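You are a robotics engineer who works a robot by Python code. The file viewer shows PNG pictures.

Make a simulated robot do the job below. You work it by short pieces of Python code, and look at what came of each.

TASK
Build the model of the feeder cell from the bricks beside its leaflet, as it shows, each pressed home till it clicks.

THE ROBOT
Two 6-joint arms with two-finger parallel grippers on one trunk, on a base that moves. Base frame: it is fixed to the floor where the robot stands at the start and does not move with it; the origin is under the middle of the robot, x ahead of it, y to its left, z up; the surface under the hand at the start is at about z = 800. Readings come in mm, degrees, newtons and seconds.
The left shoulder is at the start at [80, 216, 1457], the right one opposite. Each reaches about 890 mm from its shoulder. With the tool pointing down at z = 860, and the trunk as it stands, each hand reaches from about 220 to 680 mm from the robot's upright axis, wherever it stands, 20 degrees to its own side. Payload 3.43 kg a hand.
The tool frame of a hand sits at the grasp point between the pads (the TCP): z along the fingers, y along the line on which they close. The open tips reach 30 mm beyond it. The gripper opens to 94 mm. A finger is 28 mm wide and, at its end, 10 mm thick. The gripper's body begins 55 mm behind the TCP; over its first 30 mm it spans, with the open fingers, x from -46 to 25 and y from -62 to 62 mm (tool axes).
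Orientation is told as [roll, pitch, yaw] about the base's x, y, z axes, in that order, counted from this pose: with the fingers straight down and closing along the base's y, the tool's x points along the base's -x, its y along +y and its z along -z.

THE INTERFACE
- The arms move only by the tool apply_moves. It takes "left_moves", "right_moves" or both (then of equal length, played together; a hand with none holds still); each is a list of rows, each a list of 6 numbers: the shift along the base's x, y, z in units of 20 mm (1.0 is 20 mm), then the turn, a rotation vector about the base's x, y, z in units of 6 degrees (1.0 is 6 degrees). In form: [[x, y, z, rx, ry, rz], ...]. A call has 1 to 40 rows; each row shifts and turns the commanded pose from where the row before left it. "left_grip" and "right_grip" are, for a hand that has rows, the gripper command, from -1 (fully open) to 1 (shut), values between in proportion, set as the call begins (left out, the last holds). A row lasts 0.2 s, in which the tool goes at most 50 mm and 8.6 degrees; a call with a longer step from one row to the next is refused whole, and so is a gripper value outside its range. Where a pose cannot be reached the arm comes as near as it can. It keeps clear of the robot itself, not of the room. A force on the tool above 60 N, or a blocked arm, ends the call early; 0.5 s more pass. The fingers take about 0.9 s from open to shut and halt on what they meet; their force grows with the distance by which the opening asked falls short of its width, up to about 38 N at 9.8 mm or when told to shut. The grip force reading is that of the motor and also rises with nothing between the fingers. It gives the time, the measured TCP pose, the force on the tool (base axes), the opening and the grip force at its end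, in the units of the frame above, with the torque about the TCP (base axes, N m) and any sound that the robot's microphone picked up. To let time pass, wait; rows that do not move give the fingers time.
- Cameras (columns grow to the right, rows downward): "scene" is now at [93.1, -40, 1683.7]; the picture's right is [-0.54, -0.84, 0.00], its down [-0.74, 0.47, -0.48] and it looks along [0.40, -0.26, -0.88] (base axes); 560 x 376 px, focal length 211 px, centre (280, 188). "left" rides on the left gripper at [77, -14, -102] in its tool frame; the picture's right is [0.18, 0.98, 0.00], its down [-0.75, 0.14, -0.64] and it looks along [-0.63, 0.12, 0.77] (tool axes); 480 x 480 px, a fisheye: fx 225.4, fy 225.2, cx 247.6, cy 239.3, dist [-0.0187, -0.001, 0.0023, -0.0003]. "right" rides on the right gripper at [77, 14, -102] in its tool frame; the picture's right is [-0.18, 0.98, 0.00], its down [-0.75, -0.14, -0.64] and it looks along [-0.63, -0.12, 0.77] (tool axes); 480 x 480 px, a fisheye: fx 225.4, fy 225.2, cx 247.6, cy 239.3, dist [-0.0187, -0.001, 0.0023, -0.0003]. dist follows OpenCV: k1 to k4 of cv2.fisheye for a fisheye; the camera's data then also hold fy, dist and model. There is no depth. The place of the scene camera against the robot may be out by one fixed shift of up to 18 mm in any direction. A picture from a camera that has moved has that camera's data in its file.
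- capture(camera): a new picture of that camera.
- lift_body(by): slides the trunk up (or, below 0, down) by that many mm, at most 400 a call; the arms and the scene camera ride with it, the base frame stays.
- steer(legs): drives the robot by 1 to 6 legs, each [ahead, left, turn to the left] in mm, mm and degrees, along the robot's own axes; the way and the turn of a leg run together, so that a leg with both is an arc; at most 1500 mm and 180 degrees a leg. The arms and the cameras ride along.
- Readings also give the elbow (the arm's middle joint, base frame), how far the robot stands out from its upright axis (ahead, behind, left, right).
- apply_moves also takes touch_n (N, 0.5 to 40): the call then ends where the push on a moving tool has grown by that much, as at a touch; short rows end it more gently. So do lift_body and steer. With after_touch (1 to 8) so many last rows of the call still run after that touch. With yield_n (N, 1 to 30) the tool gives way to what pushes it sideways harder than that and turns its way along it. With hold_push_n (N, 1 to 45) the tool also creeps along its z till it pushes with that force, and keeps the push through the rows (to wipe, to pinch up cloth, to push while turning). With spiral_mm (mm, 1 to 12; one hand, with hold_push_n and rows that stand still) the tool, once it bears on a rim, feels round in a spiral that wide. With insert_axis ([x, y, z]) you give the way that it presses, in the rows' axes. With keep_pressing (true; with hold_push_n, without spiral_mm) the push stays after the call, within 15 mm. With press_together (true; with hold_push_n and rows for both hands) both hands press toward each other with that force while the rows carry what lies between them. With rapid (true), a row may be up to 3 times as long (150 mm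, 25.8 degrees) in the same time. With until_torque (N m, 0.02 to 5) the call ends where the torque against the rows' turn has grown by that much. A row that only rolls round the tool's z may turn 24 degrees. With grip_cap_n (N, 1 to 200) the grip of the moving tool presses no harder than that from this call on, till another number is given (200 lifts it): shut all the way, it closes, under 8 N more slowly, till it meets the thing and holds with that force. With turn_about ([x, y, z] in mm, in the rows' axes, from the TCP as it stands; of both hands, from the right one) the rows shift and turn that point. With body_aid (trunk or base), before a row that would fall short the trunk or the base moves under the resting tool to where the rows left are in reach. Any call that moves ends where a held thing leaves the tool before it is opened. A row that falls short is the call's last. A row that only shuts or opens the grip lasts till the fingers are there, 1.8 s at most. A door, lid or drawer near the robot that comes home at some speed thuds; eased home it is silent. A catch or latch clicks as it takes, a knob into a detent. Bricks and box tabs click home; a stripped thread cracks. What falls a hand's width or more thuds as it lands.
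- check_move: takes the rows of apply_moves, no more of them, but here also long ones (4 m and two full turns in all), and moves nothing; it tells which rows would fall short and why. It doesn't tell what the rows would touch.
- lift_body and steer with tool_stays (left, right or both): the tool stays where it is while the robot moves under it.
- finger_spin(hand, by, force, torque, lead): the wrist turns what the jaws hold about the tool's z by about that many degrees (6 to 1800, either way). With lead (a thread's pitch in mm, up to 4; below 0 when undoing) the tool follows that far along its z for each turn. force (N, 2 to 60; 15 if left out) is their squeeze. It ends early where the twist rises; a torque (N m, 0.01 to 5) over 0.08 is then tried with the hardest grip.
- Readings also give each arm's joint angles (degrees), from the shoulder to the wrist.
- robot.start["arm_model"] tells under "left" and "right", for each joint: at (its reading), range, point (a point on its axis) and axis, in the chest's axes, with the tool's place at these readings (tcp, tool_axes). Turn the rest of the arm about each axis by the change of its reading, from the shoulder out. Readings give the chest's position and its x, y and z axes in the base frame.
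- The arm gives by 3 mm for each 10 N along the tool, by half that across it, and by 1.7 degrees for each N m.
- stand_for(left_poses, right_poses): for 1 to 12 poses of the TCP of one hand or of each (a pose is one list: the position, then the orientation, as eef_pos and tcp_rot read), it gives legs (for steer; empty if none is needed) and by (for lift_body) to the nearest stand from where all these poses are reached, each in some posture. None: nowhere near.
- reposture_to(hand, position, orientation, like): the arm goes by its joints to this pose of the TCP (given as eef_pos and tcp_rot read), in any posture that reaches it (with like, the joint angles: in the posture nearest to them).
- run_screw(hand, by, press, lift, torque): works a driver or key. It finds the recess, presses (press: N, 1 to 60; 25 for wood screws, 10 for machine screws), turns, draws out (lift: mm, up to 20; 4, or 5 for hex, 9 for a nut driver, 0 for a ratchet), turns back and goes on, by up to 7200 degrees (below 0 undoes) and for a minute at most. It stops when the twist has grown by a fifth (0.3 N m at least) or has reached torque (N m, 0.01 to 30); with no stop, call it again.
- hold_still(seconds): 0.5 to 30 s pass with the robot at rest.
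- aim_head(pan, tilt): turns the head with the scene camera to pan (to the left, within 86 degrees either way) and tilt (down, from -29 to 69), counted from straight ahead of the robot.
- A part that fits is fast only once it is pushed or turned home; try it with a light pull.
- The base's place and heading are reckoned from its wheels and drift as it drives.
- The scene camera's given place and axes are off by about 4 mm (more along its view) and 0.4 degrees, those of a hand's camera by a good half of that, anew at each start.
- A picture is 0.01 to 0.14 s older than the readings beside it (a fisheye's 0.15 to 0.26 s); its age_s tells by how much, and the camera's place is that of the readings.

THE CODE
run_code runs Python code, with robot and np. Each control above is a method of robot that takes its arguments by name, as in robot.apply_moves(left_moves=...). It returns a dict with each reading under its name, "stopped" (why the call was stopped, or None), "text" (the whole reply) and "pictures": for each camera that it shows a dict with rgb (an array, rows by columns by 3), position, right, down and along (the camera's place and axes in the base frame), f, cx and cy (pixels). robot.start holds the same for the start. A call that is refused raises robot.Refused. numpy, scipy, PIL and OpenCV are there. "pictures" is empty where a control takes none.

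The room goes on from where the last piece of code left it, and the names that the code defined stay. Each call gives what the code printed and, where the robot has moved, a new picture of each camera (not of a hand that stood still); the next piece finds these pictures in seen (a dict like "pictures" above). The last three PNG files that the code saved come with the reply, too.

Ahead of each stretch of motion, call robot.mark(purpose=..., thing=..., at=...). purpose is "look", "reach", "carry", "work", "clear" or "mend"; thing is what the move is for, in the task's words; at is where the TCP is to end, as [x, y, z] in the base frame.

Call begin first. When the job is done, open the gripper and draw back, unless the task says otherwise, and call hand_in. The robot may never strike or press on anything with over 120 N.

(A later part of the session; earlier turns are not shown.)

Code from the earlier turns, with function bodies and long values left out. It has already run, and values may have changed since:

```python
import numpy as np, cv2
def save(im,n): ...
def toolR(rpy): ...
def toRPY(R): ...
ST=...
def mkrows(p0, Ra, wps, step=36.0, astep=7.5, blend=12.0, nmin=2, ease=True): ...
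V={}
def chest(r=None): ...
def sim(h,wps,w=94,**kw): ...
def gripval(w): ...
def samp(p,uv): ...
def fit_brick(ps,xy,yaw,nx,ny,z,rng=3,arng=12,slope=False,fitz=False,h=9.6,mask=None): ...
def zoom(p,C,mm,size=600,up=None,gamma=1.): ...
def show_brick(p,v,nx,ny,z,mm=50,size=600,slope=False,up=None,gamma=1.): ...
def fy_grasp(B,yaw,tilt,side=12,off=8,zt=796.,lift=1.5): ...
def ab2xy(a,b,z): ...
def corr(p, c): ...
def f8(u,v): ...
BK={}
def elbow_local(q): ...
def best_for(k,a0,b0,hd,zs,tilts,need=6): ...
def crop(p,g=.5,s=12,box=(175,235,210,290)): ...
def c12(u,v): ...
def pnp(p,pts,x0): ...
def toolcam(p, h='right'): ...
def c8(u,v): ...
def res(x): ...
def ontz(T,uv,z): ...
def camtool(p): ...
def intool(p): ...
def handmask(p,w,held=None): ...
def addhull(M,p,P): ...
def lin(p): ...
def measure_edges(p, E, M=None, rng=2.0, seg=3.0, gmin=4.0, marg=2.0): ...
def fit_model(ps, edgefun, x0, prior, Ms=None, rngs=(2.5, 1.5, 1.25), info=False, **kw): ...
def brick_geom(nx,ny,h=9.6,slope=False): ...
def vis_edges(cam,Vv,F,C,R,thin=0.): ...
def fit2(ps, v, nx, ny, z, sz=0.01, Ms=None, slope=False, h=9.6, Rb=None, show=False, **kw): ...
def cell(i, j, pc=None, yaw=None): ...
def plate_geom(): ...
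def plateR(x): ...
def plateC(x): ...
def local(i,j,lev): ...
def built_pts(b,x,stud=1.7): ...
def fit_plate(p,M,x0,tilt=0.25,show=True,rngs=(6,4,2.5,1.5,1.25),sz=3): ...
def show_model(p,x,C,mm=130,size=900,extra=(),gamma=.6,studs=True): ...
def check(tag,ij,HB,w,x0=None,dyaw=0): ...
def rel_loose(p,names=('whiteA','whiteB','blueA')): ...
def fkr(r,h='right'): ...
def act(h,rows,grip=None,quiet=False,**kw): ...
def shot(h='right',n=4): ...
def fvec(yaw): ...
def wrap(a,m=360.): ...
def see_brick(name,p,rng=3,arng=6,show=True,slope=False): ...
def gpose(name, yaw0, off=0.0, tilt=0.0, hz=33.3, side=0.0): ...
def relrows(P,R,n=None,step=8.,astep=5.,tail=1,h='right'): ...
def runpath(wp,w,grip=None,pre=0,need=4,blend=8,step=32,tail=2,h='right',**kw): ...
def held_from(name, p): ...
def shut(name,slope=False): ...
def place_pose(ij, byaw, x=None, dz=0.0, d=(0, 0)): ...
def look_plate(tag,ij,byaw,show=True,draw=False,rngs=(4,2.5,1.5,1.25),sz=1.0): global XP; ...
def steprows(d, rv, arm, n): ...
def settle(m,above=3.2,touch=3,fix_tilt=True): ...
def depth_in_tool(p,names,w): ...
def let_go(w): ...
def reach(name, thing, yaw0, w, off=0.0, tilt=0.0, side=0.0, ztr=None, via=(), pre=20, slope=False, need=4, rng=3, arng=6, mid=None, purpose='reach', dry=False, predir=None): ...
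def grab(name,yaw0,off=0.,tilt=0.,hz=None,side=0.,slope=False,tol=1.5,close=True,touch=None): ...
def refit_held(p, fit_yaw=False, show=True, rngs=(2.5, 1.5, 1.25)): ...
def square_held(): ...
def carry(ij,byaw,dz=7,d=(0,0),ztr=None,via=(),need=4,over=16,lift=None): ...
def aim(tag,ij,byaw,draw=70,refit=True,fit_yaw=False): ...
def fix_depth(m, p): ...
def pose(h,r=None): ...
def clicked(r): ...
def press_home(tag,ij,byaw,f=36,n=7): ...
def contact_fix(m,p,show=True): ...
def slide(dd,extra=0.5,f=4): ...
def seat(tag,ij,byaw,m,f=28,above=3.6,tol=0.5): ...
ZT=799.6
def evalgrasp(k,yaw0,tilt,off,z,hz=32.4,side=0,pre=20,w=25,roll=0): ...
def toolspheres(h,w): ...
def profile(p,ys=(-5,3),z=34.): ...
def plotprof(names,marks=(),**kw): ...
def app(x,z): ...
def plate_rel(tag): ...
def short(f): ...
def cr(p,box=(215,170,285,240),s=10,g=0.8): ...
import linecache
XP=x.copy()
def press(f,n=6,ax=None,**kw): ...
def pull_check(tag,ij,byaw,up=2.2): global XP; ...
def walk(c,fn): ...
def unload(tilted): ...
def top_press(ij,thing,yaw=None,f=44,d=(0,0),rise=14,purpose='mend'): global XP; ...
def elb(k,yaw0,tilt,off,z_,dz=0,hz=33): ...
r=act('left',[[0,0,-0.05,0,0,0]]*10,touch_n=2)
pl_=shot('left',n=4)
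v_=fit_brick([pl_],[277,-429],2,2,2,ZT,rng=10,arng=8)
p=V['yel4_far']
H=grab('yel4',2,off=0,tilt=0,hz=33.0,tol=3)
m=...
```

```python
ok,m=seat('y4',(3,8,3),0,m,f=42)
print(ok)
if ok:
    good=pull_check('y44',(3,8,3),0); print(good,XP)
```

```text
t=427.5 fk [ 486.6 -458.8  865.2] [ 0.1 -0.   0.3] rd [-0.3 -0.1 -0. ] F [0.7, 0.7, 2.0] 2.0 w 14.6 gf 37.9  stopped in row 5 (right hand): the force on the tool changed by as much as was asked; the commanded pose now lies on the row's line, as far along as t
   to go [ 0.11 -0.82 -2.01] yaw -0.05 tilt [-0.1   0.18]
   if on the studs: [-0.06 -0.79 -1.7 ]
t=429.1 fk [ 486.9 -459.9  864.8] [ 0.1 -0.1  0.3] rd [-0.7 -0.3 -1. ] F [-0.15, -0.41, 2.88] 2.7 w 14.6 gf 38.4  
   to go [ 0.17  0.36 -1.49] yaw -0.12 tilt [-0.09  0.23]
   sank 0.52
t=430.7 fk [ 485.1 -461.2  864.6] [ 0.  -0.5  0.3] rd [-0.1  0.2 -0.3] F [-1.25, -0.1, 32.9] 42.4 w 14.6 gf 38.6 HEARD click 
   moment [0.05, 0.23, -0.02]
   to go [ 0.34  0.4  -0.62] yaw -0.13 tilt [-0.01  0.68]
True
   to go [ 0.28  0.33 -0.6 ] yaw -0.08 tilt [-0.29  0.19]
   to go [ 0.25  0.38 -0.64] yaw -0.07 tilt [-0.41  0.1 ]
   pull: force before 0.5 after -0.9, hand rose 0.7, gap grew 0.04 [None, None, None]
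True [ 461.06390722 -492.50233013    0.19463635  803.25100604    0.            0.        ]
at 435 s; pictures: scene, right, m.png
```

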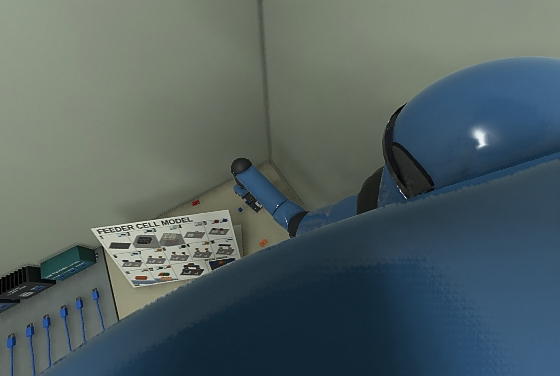

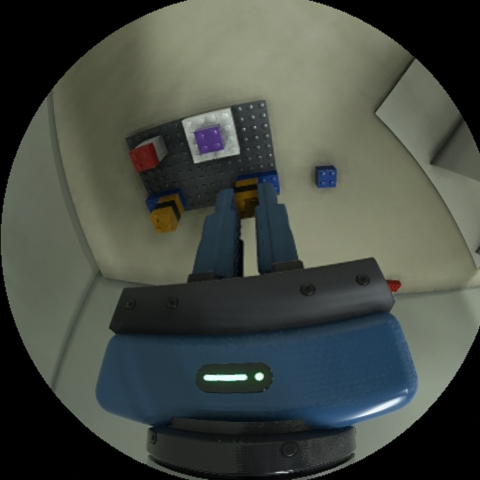

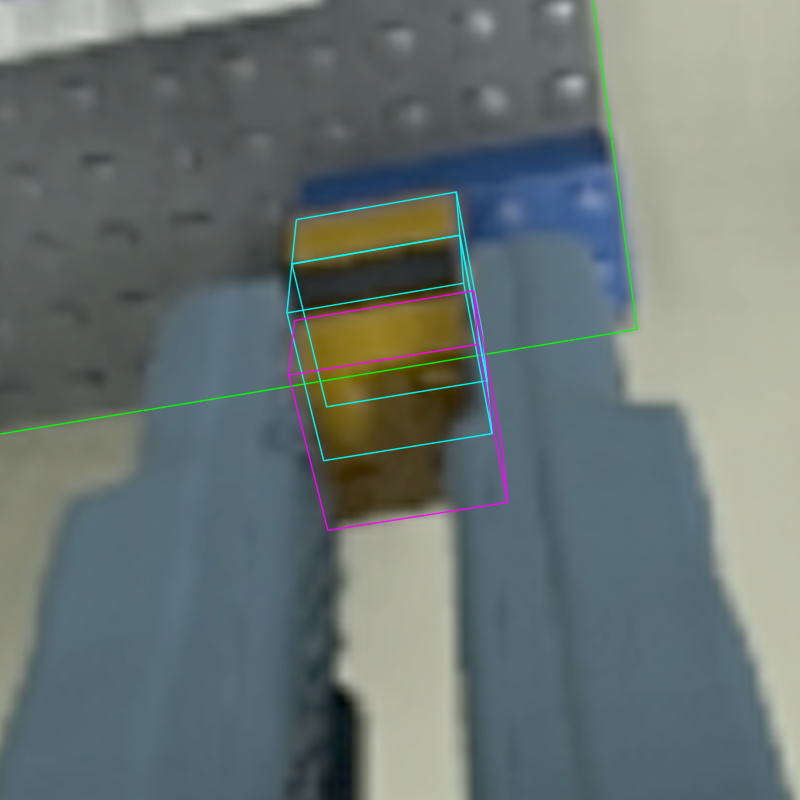

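```python
ch0=chest(); p0,Ra=pose('right'); print(BK['beam'])
BK['beam']['v']=np.array([278.5,-552.3,-26.6])
for tilt,off in ((0,0),(0,3),(-2,2),(-3,2),(-4,1),(-5,1)):
    P,R=gpose('beam',-116,off,tilt,32.6,0)
    rows=mkrows(p0,Ra,[(p0+[0,0,20],Ra),(P+[20,30,45],R),(P+[0,0,20],R),(P,R)],32,7.8,8)
    print(tilt,off,evalgrasp('beam',-116,tilt,off,ch0[0][2],hz=32.6,w=90),robot.check_move(right_moves=rows)['text'][:110])
print('side',evalgrasp('beam',-26,0,0,ch0[0][2],hz=32.6,w=45,side=12))
import re
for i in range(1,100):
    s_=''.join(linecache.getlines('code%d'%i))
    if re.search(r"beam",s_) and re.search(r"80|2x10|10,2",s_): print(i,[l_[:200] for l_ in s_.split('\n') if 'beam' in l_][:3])
```

```text
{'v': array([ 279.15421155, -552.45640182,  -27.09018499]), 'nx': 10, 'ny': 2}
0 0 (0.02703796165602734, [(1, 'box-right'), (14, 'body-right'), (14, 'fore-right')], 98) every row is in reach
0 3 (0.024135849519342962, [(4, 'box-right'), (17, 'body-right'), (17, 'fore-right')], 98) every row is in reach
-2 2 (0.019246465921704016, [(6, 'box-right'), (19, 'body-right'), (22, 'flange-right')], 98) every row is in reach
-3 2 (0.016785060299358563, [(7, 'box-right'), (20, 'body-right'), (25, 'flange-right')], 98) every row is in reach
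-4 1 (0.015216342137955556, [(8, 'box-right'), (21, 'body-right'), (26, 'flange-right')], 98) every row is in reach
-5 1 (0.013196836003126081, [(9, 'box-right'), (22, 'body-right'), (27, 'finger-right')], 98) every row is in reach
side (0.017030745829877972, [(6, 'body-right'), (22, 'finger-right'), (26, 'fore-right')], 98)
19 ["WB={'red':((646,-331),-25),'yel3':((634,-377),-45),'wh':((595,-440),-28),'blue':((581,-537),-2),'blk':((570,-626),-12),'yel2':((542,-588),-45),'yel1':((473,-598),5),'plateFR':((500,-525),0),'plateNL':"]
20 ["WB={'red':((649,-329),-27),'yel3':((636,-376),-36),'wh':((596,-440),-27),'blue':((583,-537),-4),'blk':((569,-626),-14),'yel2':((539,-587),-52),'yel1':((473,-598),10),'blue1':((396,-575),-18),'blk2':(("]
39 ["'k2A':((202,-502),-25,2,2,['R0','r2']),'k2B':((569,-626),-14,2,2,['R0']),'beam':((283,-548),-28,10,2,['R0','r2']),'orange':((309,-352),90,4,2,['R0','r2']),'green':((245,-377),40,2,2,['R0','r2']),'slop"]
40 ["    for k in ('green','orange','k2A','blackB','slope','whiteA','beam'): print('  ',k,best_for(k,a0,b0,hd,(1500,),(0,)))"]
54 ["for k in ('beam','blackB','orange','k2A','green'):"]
at 435 s; pictures: scene
```

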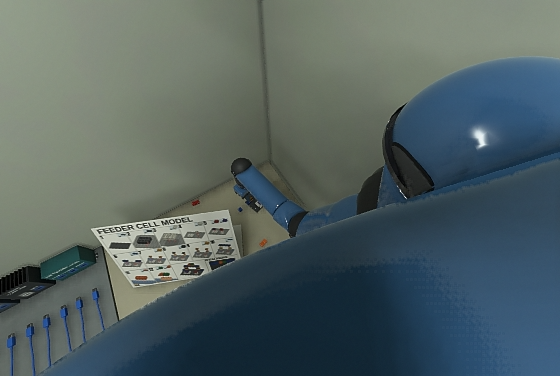

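```python
let_go(24)
HZ=32.4
P,R=gpose('beam',-116,2,-3,HZ,0)
via=[(np.array([370,-490,886.]),toolR([0,-2,-70])),(np.array([300,-520,880.]),R)]
mm_=reach('beam','blue 2x10 beam',-116,90,off=2,tilt=-3,ztr=888,via=via,dry=True)
if mm_[0]>=5:
    reach('beam','blue 2x10 beam',-116,90,off=2,tilt=-3,ztr=888,via=via,rng=3,arng=3)
```

```text
clearance [('box-right', (7, 19)), ('body-right', (20, 20)), ('flange-right', (25, 20)), ('finger-right', (28, 20))] ikerr 0.0 q [ 14. -14.  98.  -3. -85.  86.] n 21
clearance [('box-right', (7, 18)), ('body-right', (20, 18)), ('flange-right', (25, 20)), ('finger-right', (28, 20))] ikerr 0.0 q [ 14. -14. 102.  -3. -88.  86.] n 21
t=442.0 fk [ 279.  -549.2  852.6] [  -0.3   -3.1 -116.4] rd [ 0.8 -0.2  0.2] F [-0.28, -0.06, -0.42] -0.2 w 90.1 gf 0.0  
   fit [ 278.21 -550.86  -26.86  799.6    -0.2 ] sd [0.07 0.05 0.08 0.01 0.04] n 87 rms 0.15
at 442 s; pictures: scene, right, f.png
```

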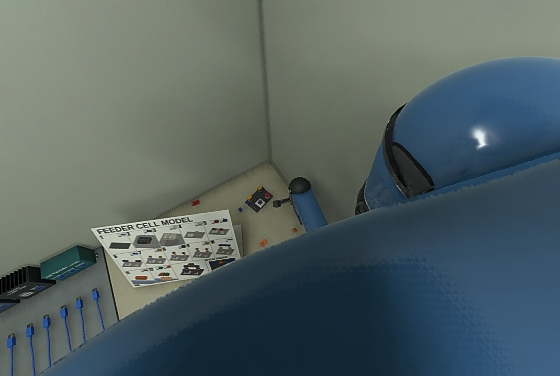

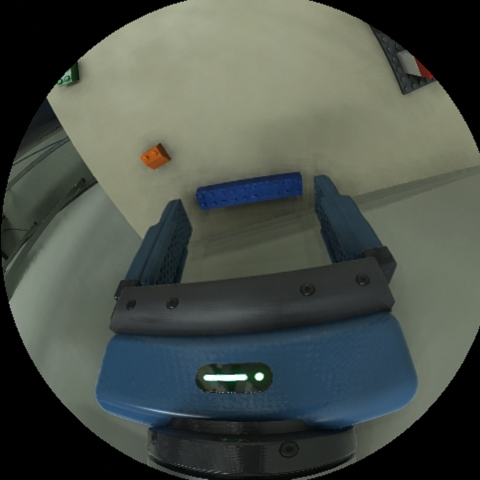

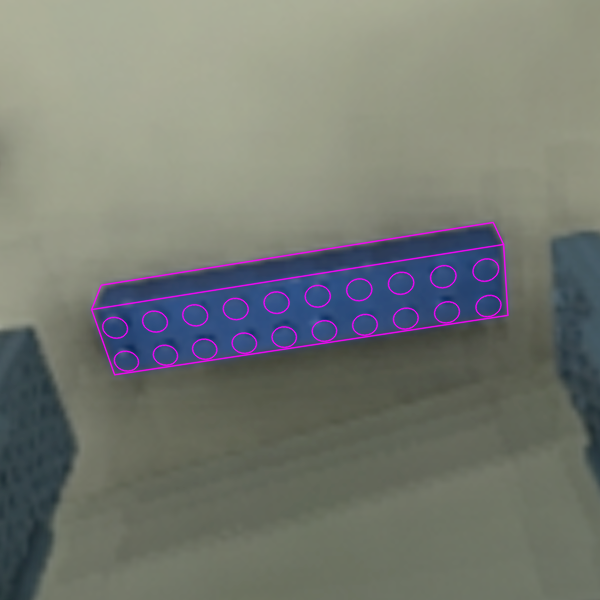

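```python
p=V['beam_far']
save(zoom(p,np.array([244,-486,ZT+5]),50,700,gamma=0.8)['rgb'],'z1.png')
H=grab('beam',-116,off=1.5,tilt=-3,hz=32.8,tol=1.5)
if H:
    print(H['hb'],np.round(H['R'],4))
```

```text
t=443.5 fk [ 279.6 -547.8  833.8] [   0.4   -2.8 -116.9] rd [ 0.5 -0.   0.2] F [-0.21, -0.5, 0.06] -0.6 w 90.1 gf 0.1  
   fit [ 278.1  -551.25  -27.01  799.6    -0.35] sd [0.08 0.06 0.09 0.01 0.06] n 87 rms 0.16
   brick in tool [-2.08 -0.   34.32] yaw off -0.07
t=444.9 fk [ 279.6 -547.7  833.9] [   0.3   -2.8 -116.9] rd [ 0.5 -0.1  0.2] F [-0.33, 0.0, 0.13] 1.4 w 79.6 gf 4.4  
   fit [ 278.18 -550.9   -26.94  799.6    -0.34] sd [4.46 2.27 0.09 0.01 0.07] n 71 rms 0.16
   held [-1.78 -0.03 34.39] yaw off -0.05
[-1.78488967  0.05       34.38981616] [[-0.0009  0.9988 -0.0491]
 [ 1.      0.0012  0.0056]
 [ 0.0057 -0.0491 -0.9988]]
at 445 s; pictures: scene, right, z1.png, g.png
```

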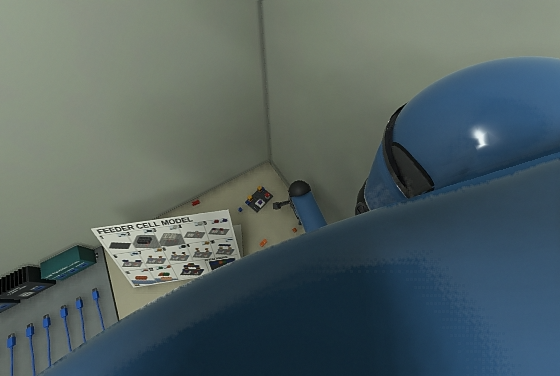

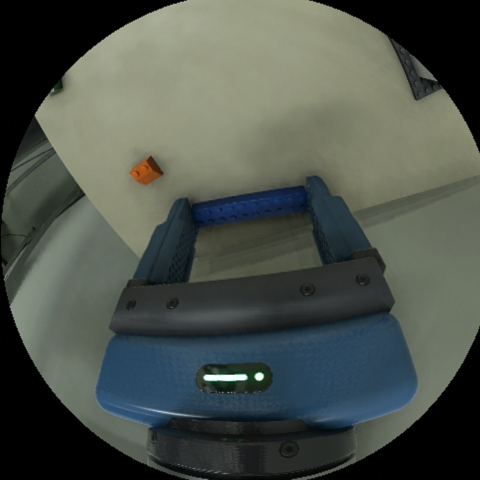

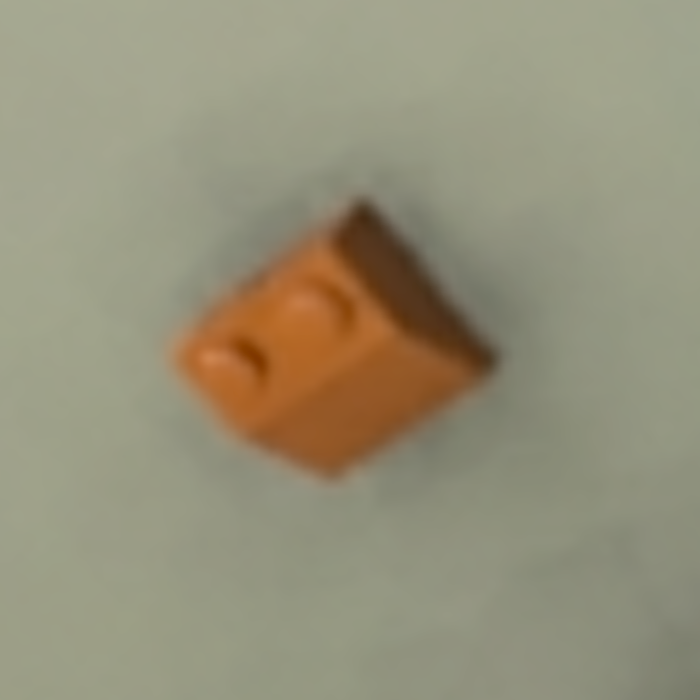

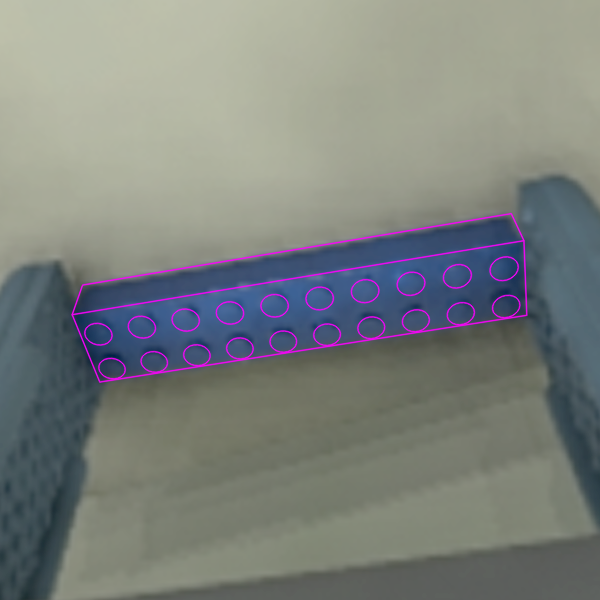

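```python
square_held(); ST.held['hb']=np.array([-1.9,-0.18,34.35])
by=min((90,-90),key=lambda b_:abs(toRPY(place_pose((7,8,4),b_)[1])[2])); print(by)
P,R=place_pose((7,8,4),by,dz=7); print(P,toRPY(R))
p0,Ra=pose('right')
robot.mark(purpose='carry',thing='blue 2x10 beam',at=list(place_pose((7,8,4),by)[0]))
wp=[(p0+[4,8,32],Ra),(np.array([315,-515,886.]),toolR([0,-3,-105])),(np.array([P[0]-12,P[1],891.]),R),(P,R)]
runpath(wp,80,grip=1,grip_cap_n=200,pre=1,blend=9)
print(refit_held(shot(n=6),True)[1])
m=look_plate('be1',(7,8,4),by,draw=120,sz=0.3)
```

```text
90
[ 481.48004756 -492.25297428  882.8664072 ] [ 0.         -2.81240691  0.19463635]
clearance [('box-right', (8, 0)), ('body-right', (22, 0)), ('flange-right', (26, 0)), ('fore-right', (29, 0))] ikerr 0.0 q [ -5.  11.  81.   1. -89. -12.] n 22
t=449.5 fk [ 481.1 -492.7  882.1] [ 0.  -2.9 -0.2] rd [-0.1  0.1 -0.1] F [0.65, 0.05, -0.41] -0.3 w 78.6 gf 36.6  
   held refit [ 0.82  0.1  -0.39] sd [0.03 0.08 0.03] n 90 rms 0.21
[ 0.81828222  0.09518153 -0.39162174]
   plate [ 460.26 -490.91    0.18  802.62   -0.16    0.07   -0.46] sd [0.14 0.08 0.07 0.35 0.24 0.22 0.12] n 71 rms 0.15
   to go [-0.38  2.15 -6.9 ] yaw 0.35 tilt [-0.    0.07]
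at 449 s; pictures: scene, right, m.png
```

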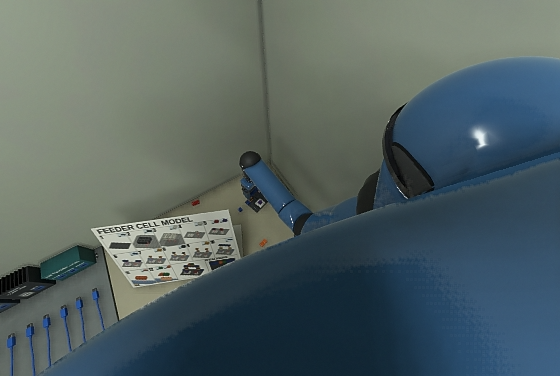

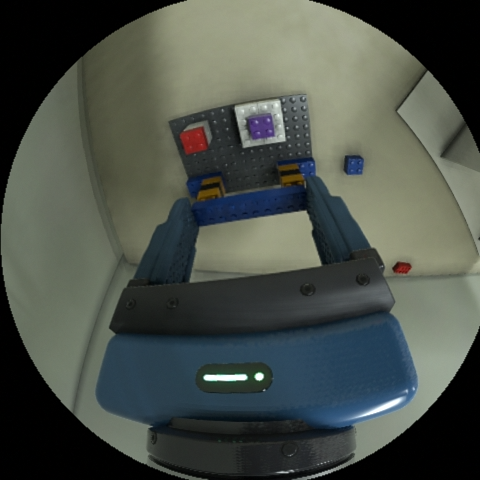

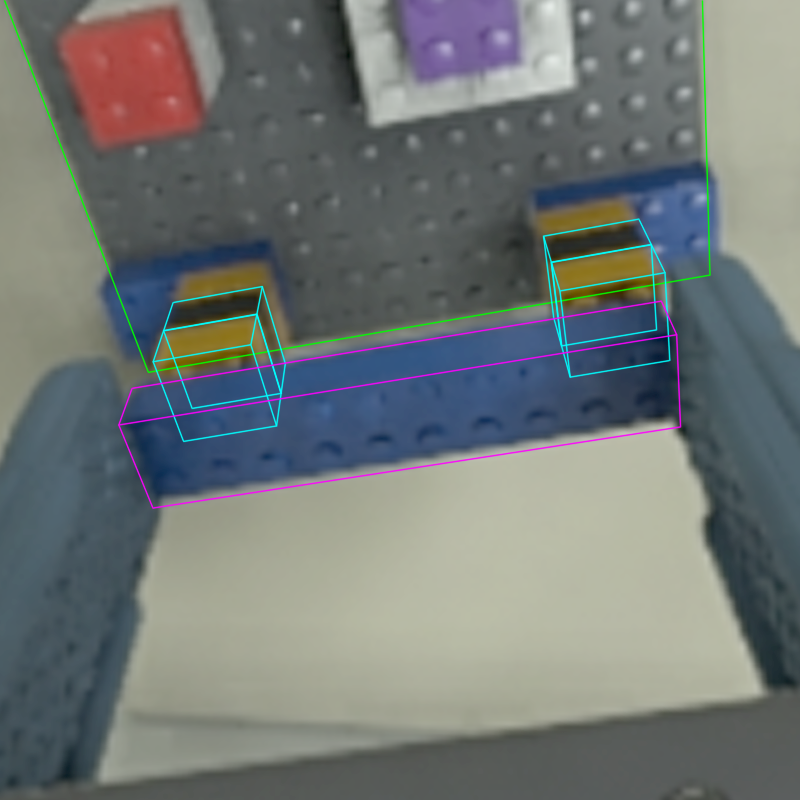

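```python
b_=(185,175,320,235)
save(np.vstack([cr(V['beam_held'],b_,9,0.6),cr(V['be1'],b_,9,0.6)]),'z1.png')
print(refit_held(V['beam_held'],True)[1])
```

```text
held refit [ 0.14  0.14 -0.35] sd [0.04 0.07 0.05] n 108 rms 0.17
[ 0.14235542  0.13858087 -0.34545215]
at 449 s; pictures: z1.png
```

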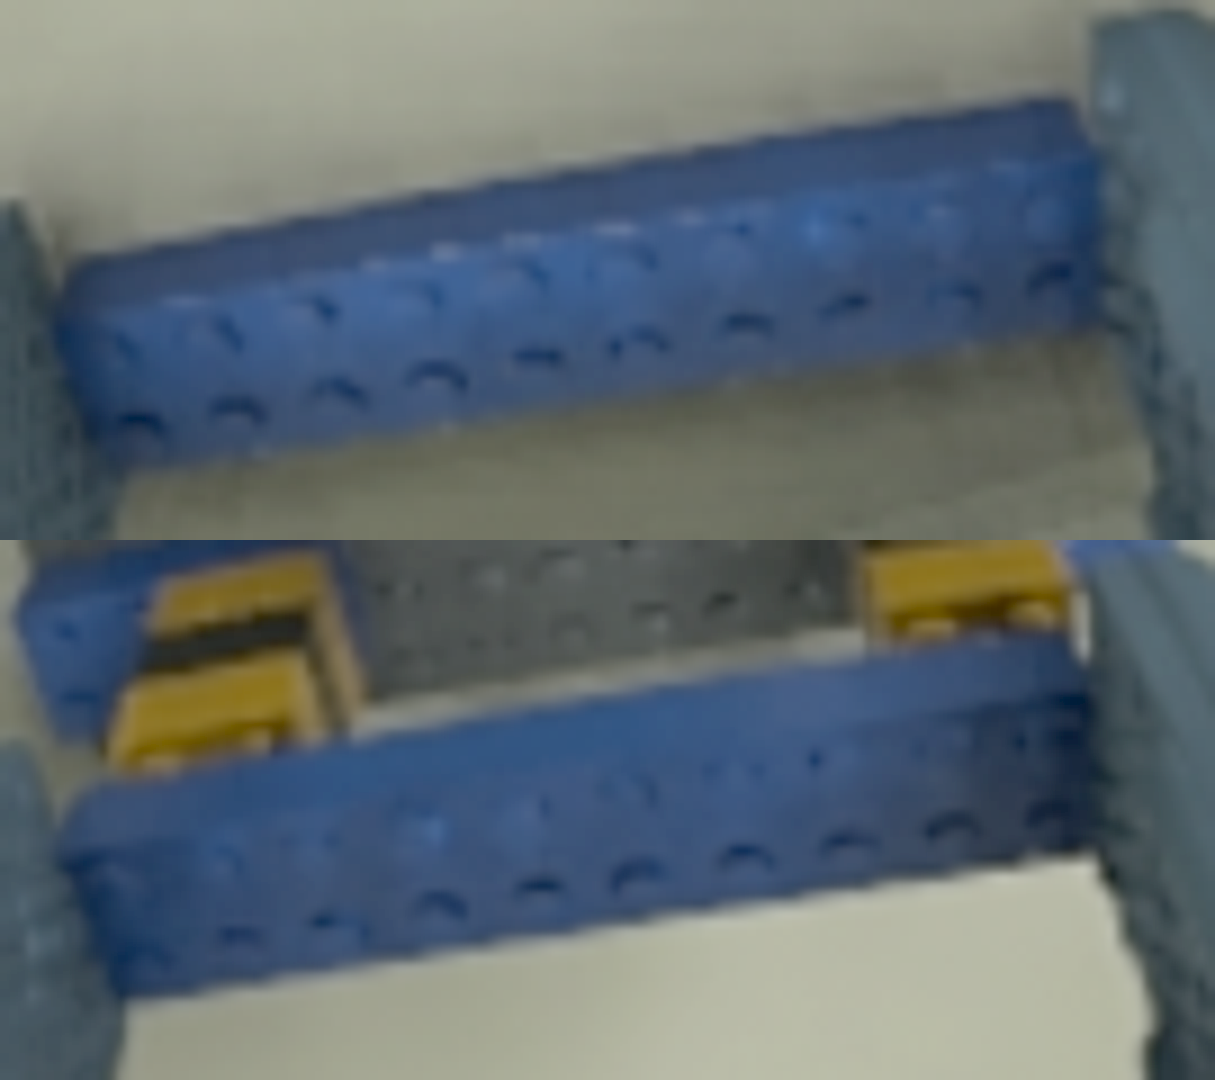

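```python
(c_,Q_),x_,sd_=refit_held(V['be1'],True)
ST.held['hb']=c_; ST.held['R']=Q_; print(c_)
m=look_plate('be1',(7,8,4),90,draw=False,sz=0.3)
r=settle(m,above=3.6,touch=2,fix_tilt=False)
m=look_plate('bet',(7,8,4),90,draw=110,sz=1.0); dd=contact_fix(m,V['bet'])
```

```text
held refit [ 0.82  0.11 -0.4 ] sd [0.03 0.08 0.03] n 91 rms 0.20
[-1.08159367 -0.18       34.30979561]
   plate [ 460.31 -490.92    0.07  802.64   -0.17    0.17   -0.47] sd [0.14 0.08 0.08 0.33 0.24 0.21 0.11] n 71 rms 0.17
   to go [ 0.55  2.09 -6.92] yaw 0.13 tilt [-0.    0.07]
t=451.2 fk [ 482.2 -491.6  878.3] [-0.  -2.9  0.4] rd [-0.3 -0.4  0.2] F [-0.3, 0.2, -0.3] -0.3 w 78.6 gf 37.2  stopped in row 6 (right hand): the force on the tool changed by as much as was asked; the commanded pose now lies on the row's line, as far along as t
   plate [ 460.56 -492.03    0.33  802.62   -0.2     0.44   -0.23] sd [0.23 0.09 0.07 0.59 0.27 0.2  0.2 ] n 65 rms 0.22
   to go [-0.11  0.04 -3.21] yaw -0.21 tilt [0.01 0.07]
   if on the studs: [-1.09  0.19 -1.7 ]
at 451 s; pictures: scene, right, m.png
```

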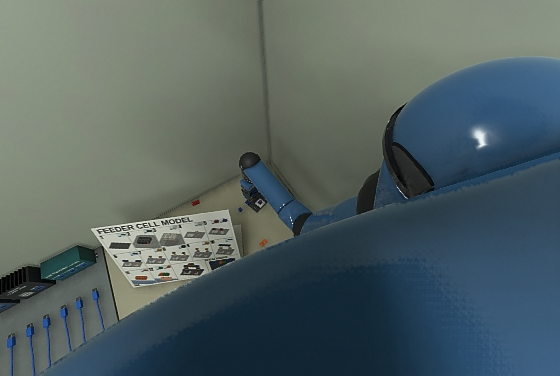

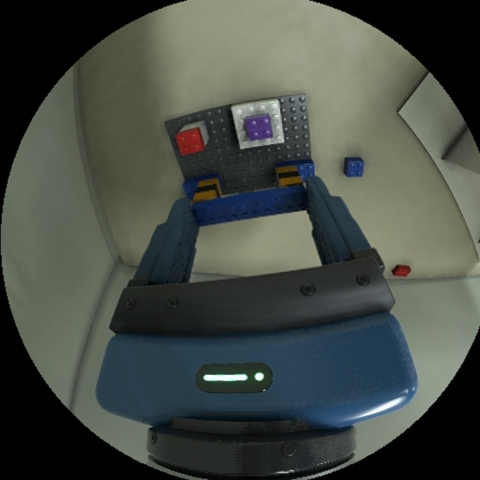

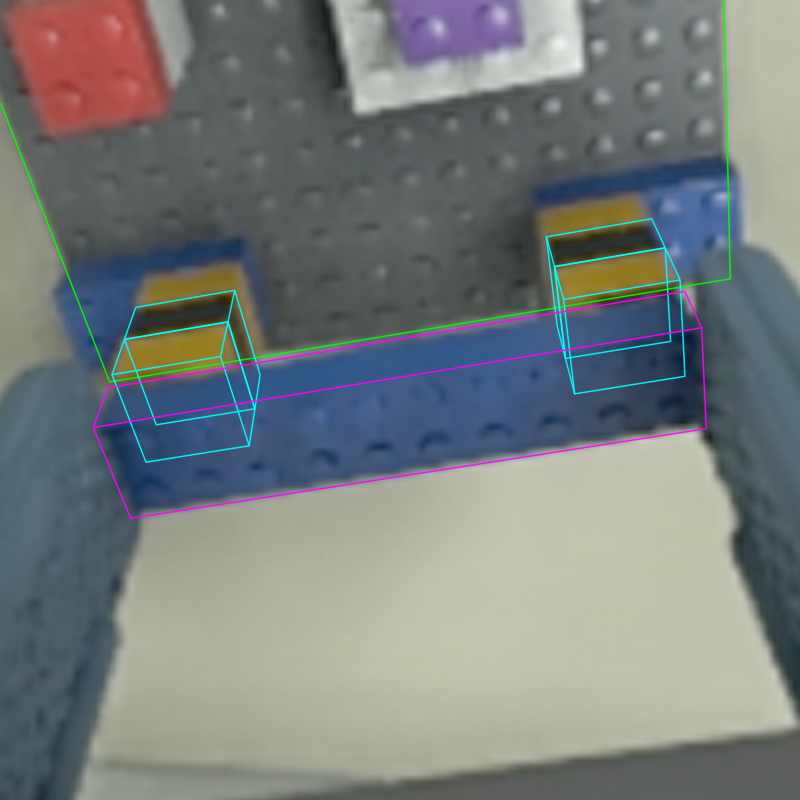

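```python
r=press(4,4,ax=[0,0,-1])
m=look_plate('bes',(7,8,4),90,draw=False,sz=1.0); dd=contact_fix(m,V['bes'])
print(refit_held(V['bes'],True)[1], r['right_moment'])
save(np.vstack([cr(V['bet'],b_,9,0.6),cr(V['bes'],b_,9,0.6)]),'z1.png')
```

```text
t=452.3 fk [ 482.5 -491.7  878.5] [-0.  -2.9  0.4] rd [-0.6 -0.3  0. ] F [-0.45, -0.51, 3.37] 3.6 w 78.6 gf 36.9  
   plate [ 461.   -492.12    0.32  802.8    -0.17    0.45   -0.2 ] sd [0.22 0.09 0.08 0.57 0.25 0.2  0.19] n 65 rms 0.22
   to go [-0.06 -0.03 -3.27] yaw -0.22 tilt [0.02 0.13]
   if on the studs: [-1.08  0.13 -1.7 ]
   held refit [ 0.12  0.1  -0.26] sd [0.04 0.09 0.05] n 86 rms 0.51
[ 0.11552242  0.09923789 -0.26082922] [0.01, 0.08, 0.0]
at 452 s; pictures: scene, z1.png
```

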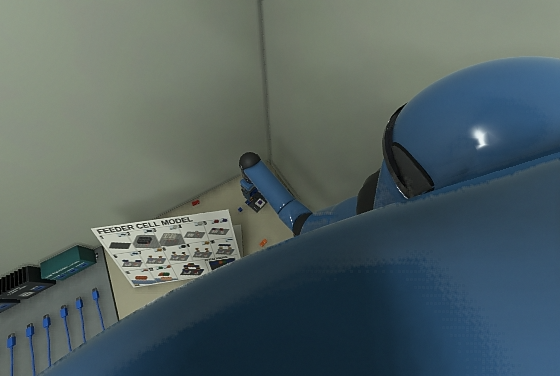

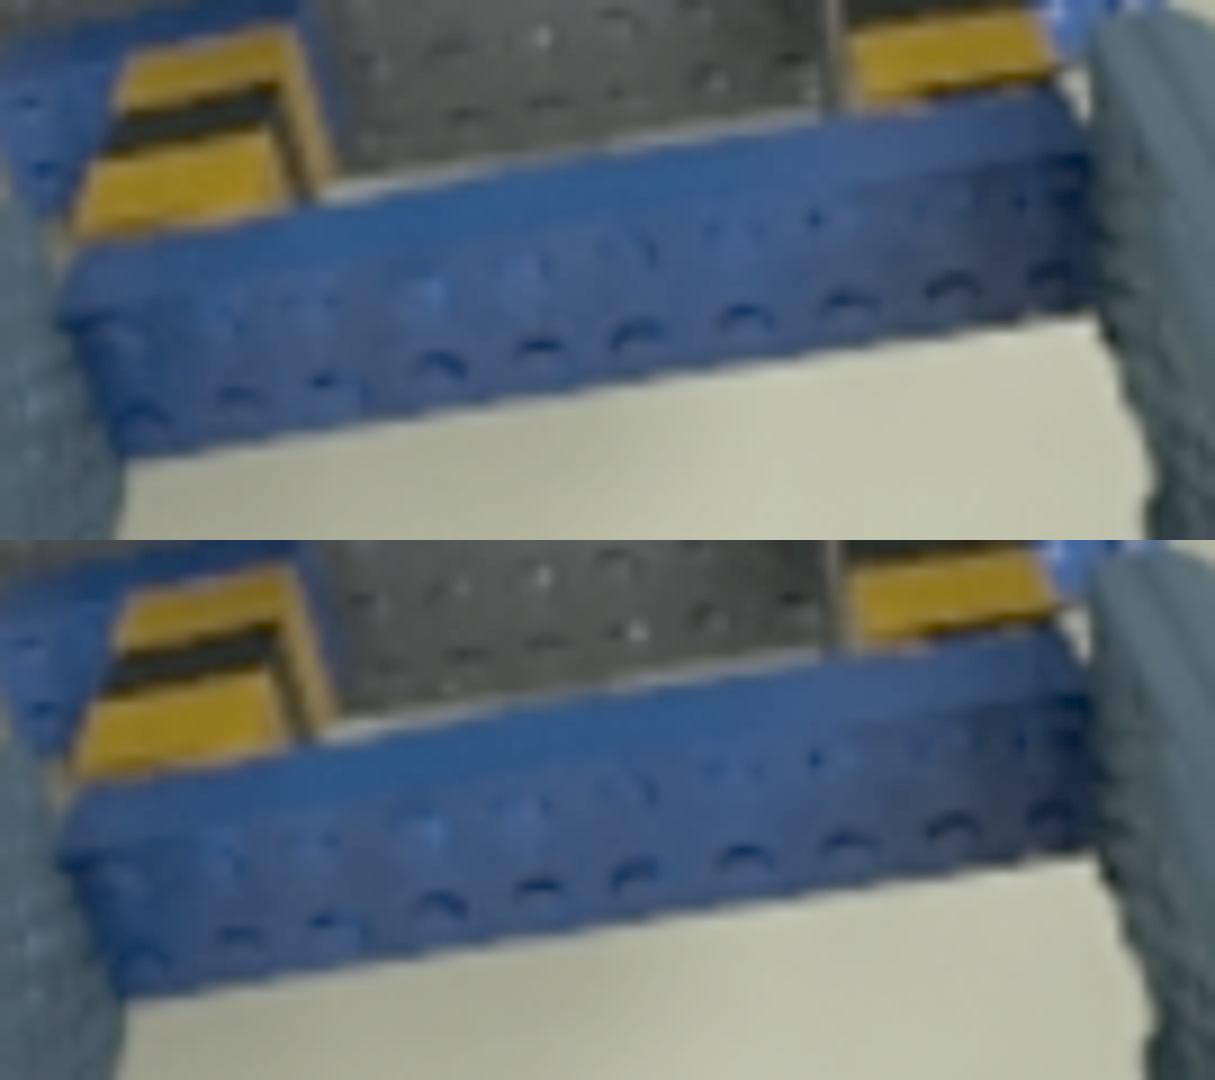

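```python
z0_=m[0][2]
slide(dd)
m=look_plate('bes2',(7,8,4),90,draw=110,sz=1.0); print('sank',m[0][2]-z0_); dd=contact_fix(m,V['bes2'])
print(ST.last['right_moment'])
save(np.vstack([cr(V['bes'],b_,9,0.6),cr(V['bes2'],b_,9,0.6)]),'z1.png')
```

```text
t=454.2 fk [ 481.8 -490.4  877.5] [ 0.  -3.   0.3] rd [ 0.  -0.5  0.1] F [0.15, -0.06, 3.59] 4.8 w 78.6 gf 37.1  
   plate [ 461.18 -490.43    0.27  802.14   -0.13    0.4    -0.14] sd [0.33 0.1  0.08 0.76 0.25 0.22 0.28] n 58 rms 0.23
   to go [ 0.84  0.28 -2.91] yaw -0.17 tilt [-0.04  0.15]
sank 0.3537985619062738
   if on the studs: [ 0.06  0.4  -1.7 ]
[0.04, -0.01, 0.01]
at 454 s; pictures: scene, m.png, z1.png
```

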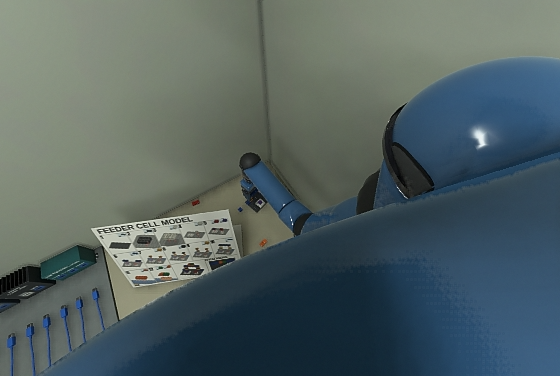

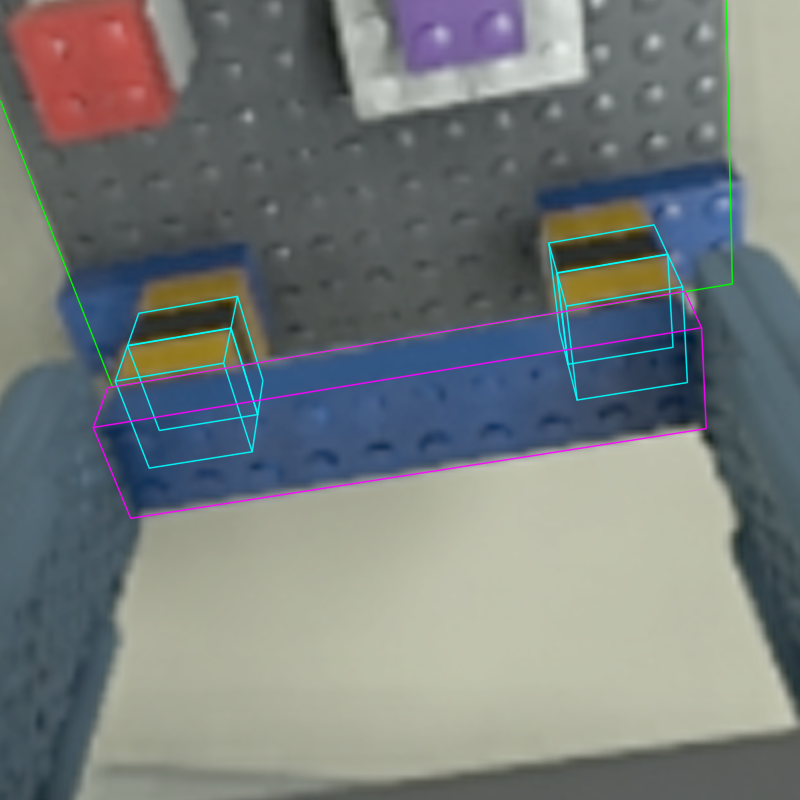

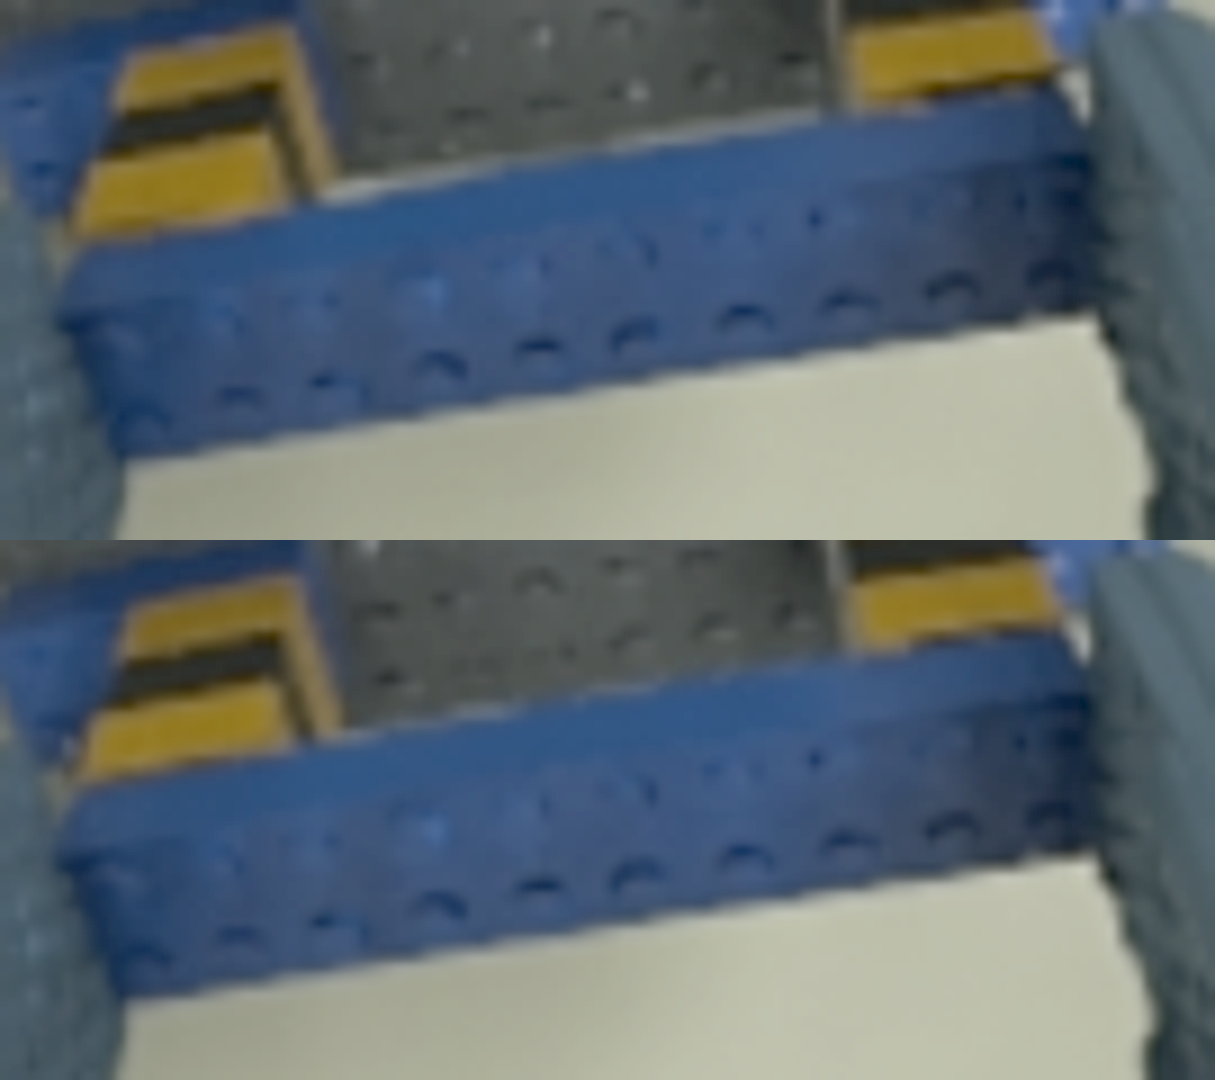

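```python
AX=[-0.24,-0.01,-1.0]
ok,m=press_home('bep',(7,8,4),90,f=44,n=8)
print(ok,ST.last['right_force'])
save(np.vstack([cr(V['bes2'],b_,9,0.6),cr(V['bep'],b_,9,0.6)]),'z1.png')
```

```text
t=456.0 fk [ 481.1 -491.3  874.1] [-0.1 -4.6  0.3] rd [-0.1 -0.4 -0.2] F [1.11, -0.17, 33.44] 43.7 w 78.6 gf 37.5 HEARD click 
   moment [0.15, -0.18, -0.03]
   to go [0.87 0.38 0.86] yaw -0.07 tilt [0.09 1.74]
True [2.3, -0.7, 43.7]
at 456 s; pictures: scene, right, z1.png
```

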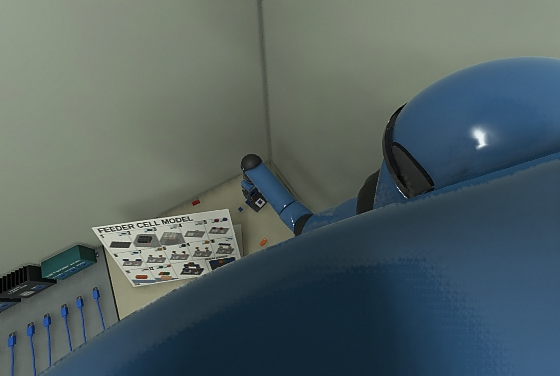

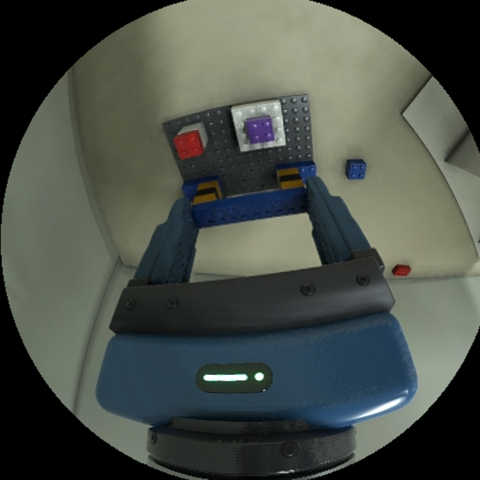

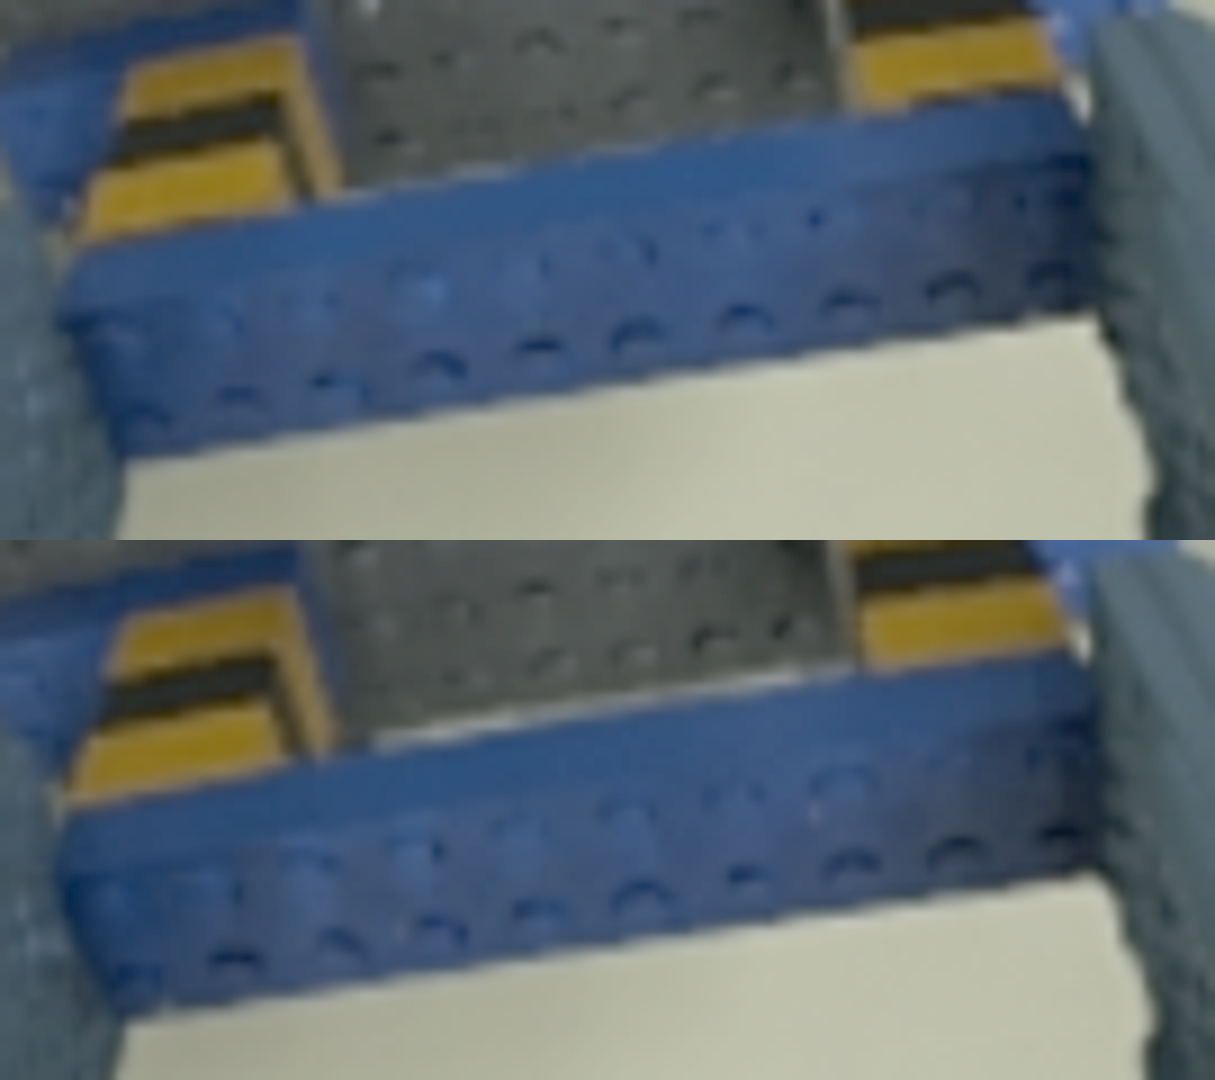

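```python
good=pull_check('be4',(7,8,4),90); print(good,XP)
for h,rows,kw,r in ST.log[-4:]: print(round(r['time'],1),r['right_force'],r['right_moment'],r['right_eef_pos'],r['right_tcp_rot'],r.get('heard'))
save(np.vstack([cr(V['be4a'],b_,9,0.6),cr(V['be4b'],b_,9,0.6)]),'z1.png')
```

```text
to go [0.71 0.2  0.77] yaw -0.11 tilt [0.16 0.11]
   to go [0.71 0.1  0.79] yaw -0.08 tilt [0.25 0.05]
   pull: force before -0.4 after -0.4, hand rose 1.8, gap grew -0.02 [None, None, None]
True [ 459.87784988 -491.87068535    0.27007546  802.87664253    0.            0.        ]
457.0 [1.6, -1.5, 11.9] [0.01, -0.32, 0.0] [481.5, -491.7, 874.0] [-0.1, -3.9, 0.3] None
458.2 [0.2, -0.4, -0.4] [0.05, 0.02, 0.03] [480.8, -492.0, 874.3] [-0.2, -2.9, 0.3] None
458.9 [0.4, -0.4, -0.4] [0.0, -0.01, 0.03] [480.1, -492.2, 876.4] [-0.3, -2.9, 0.3] None
459.3 [0.4, -0.2, 1.2] [0.05, -0.03, 0.0] [480.4, -491.3, 874.7] [-0.2, -2.9, 0.3] None
at 459 s; pictures: scene, z1.png
```

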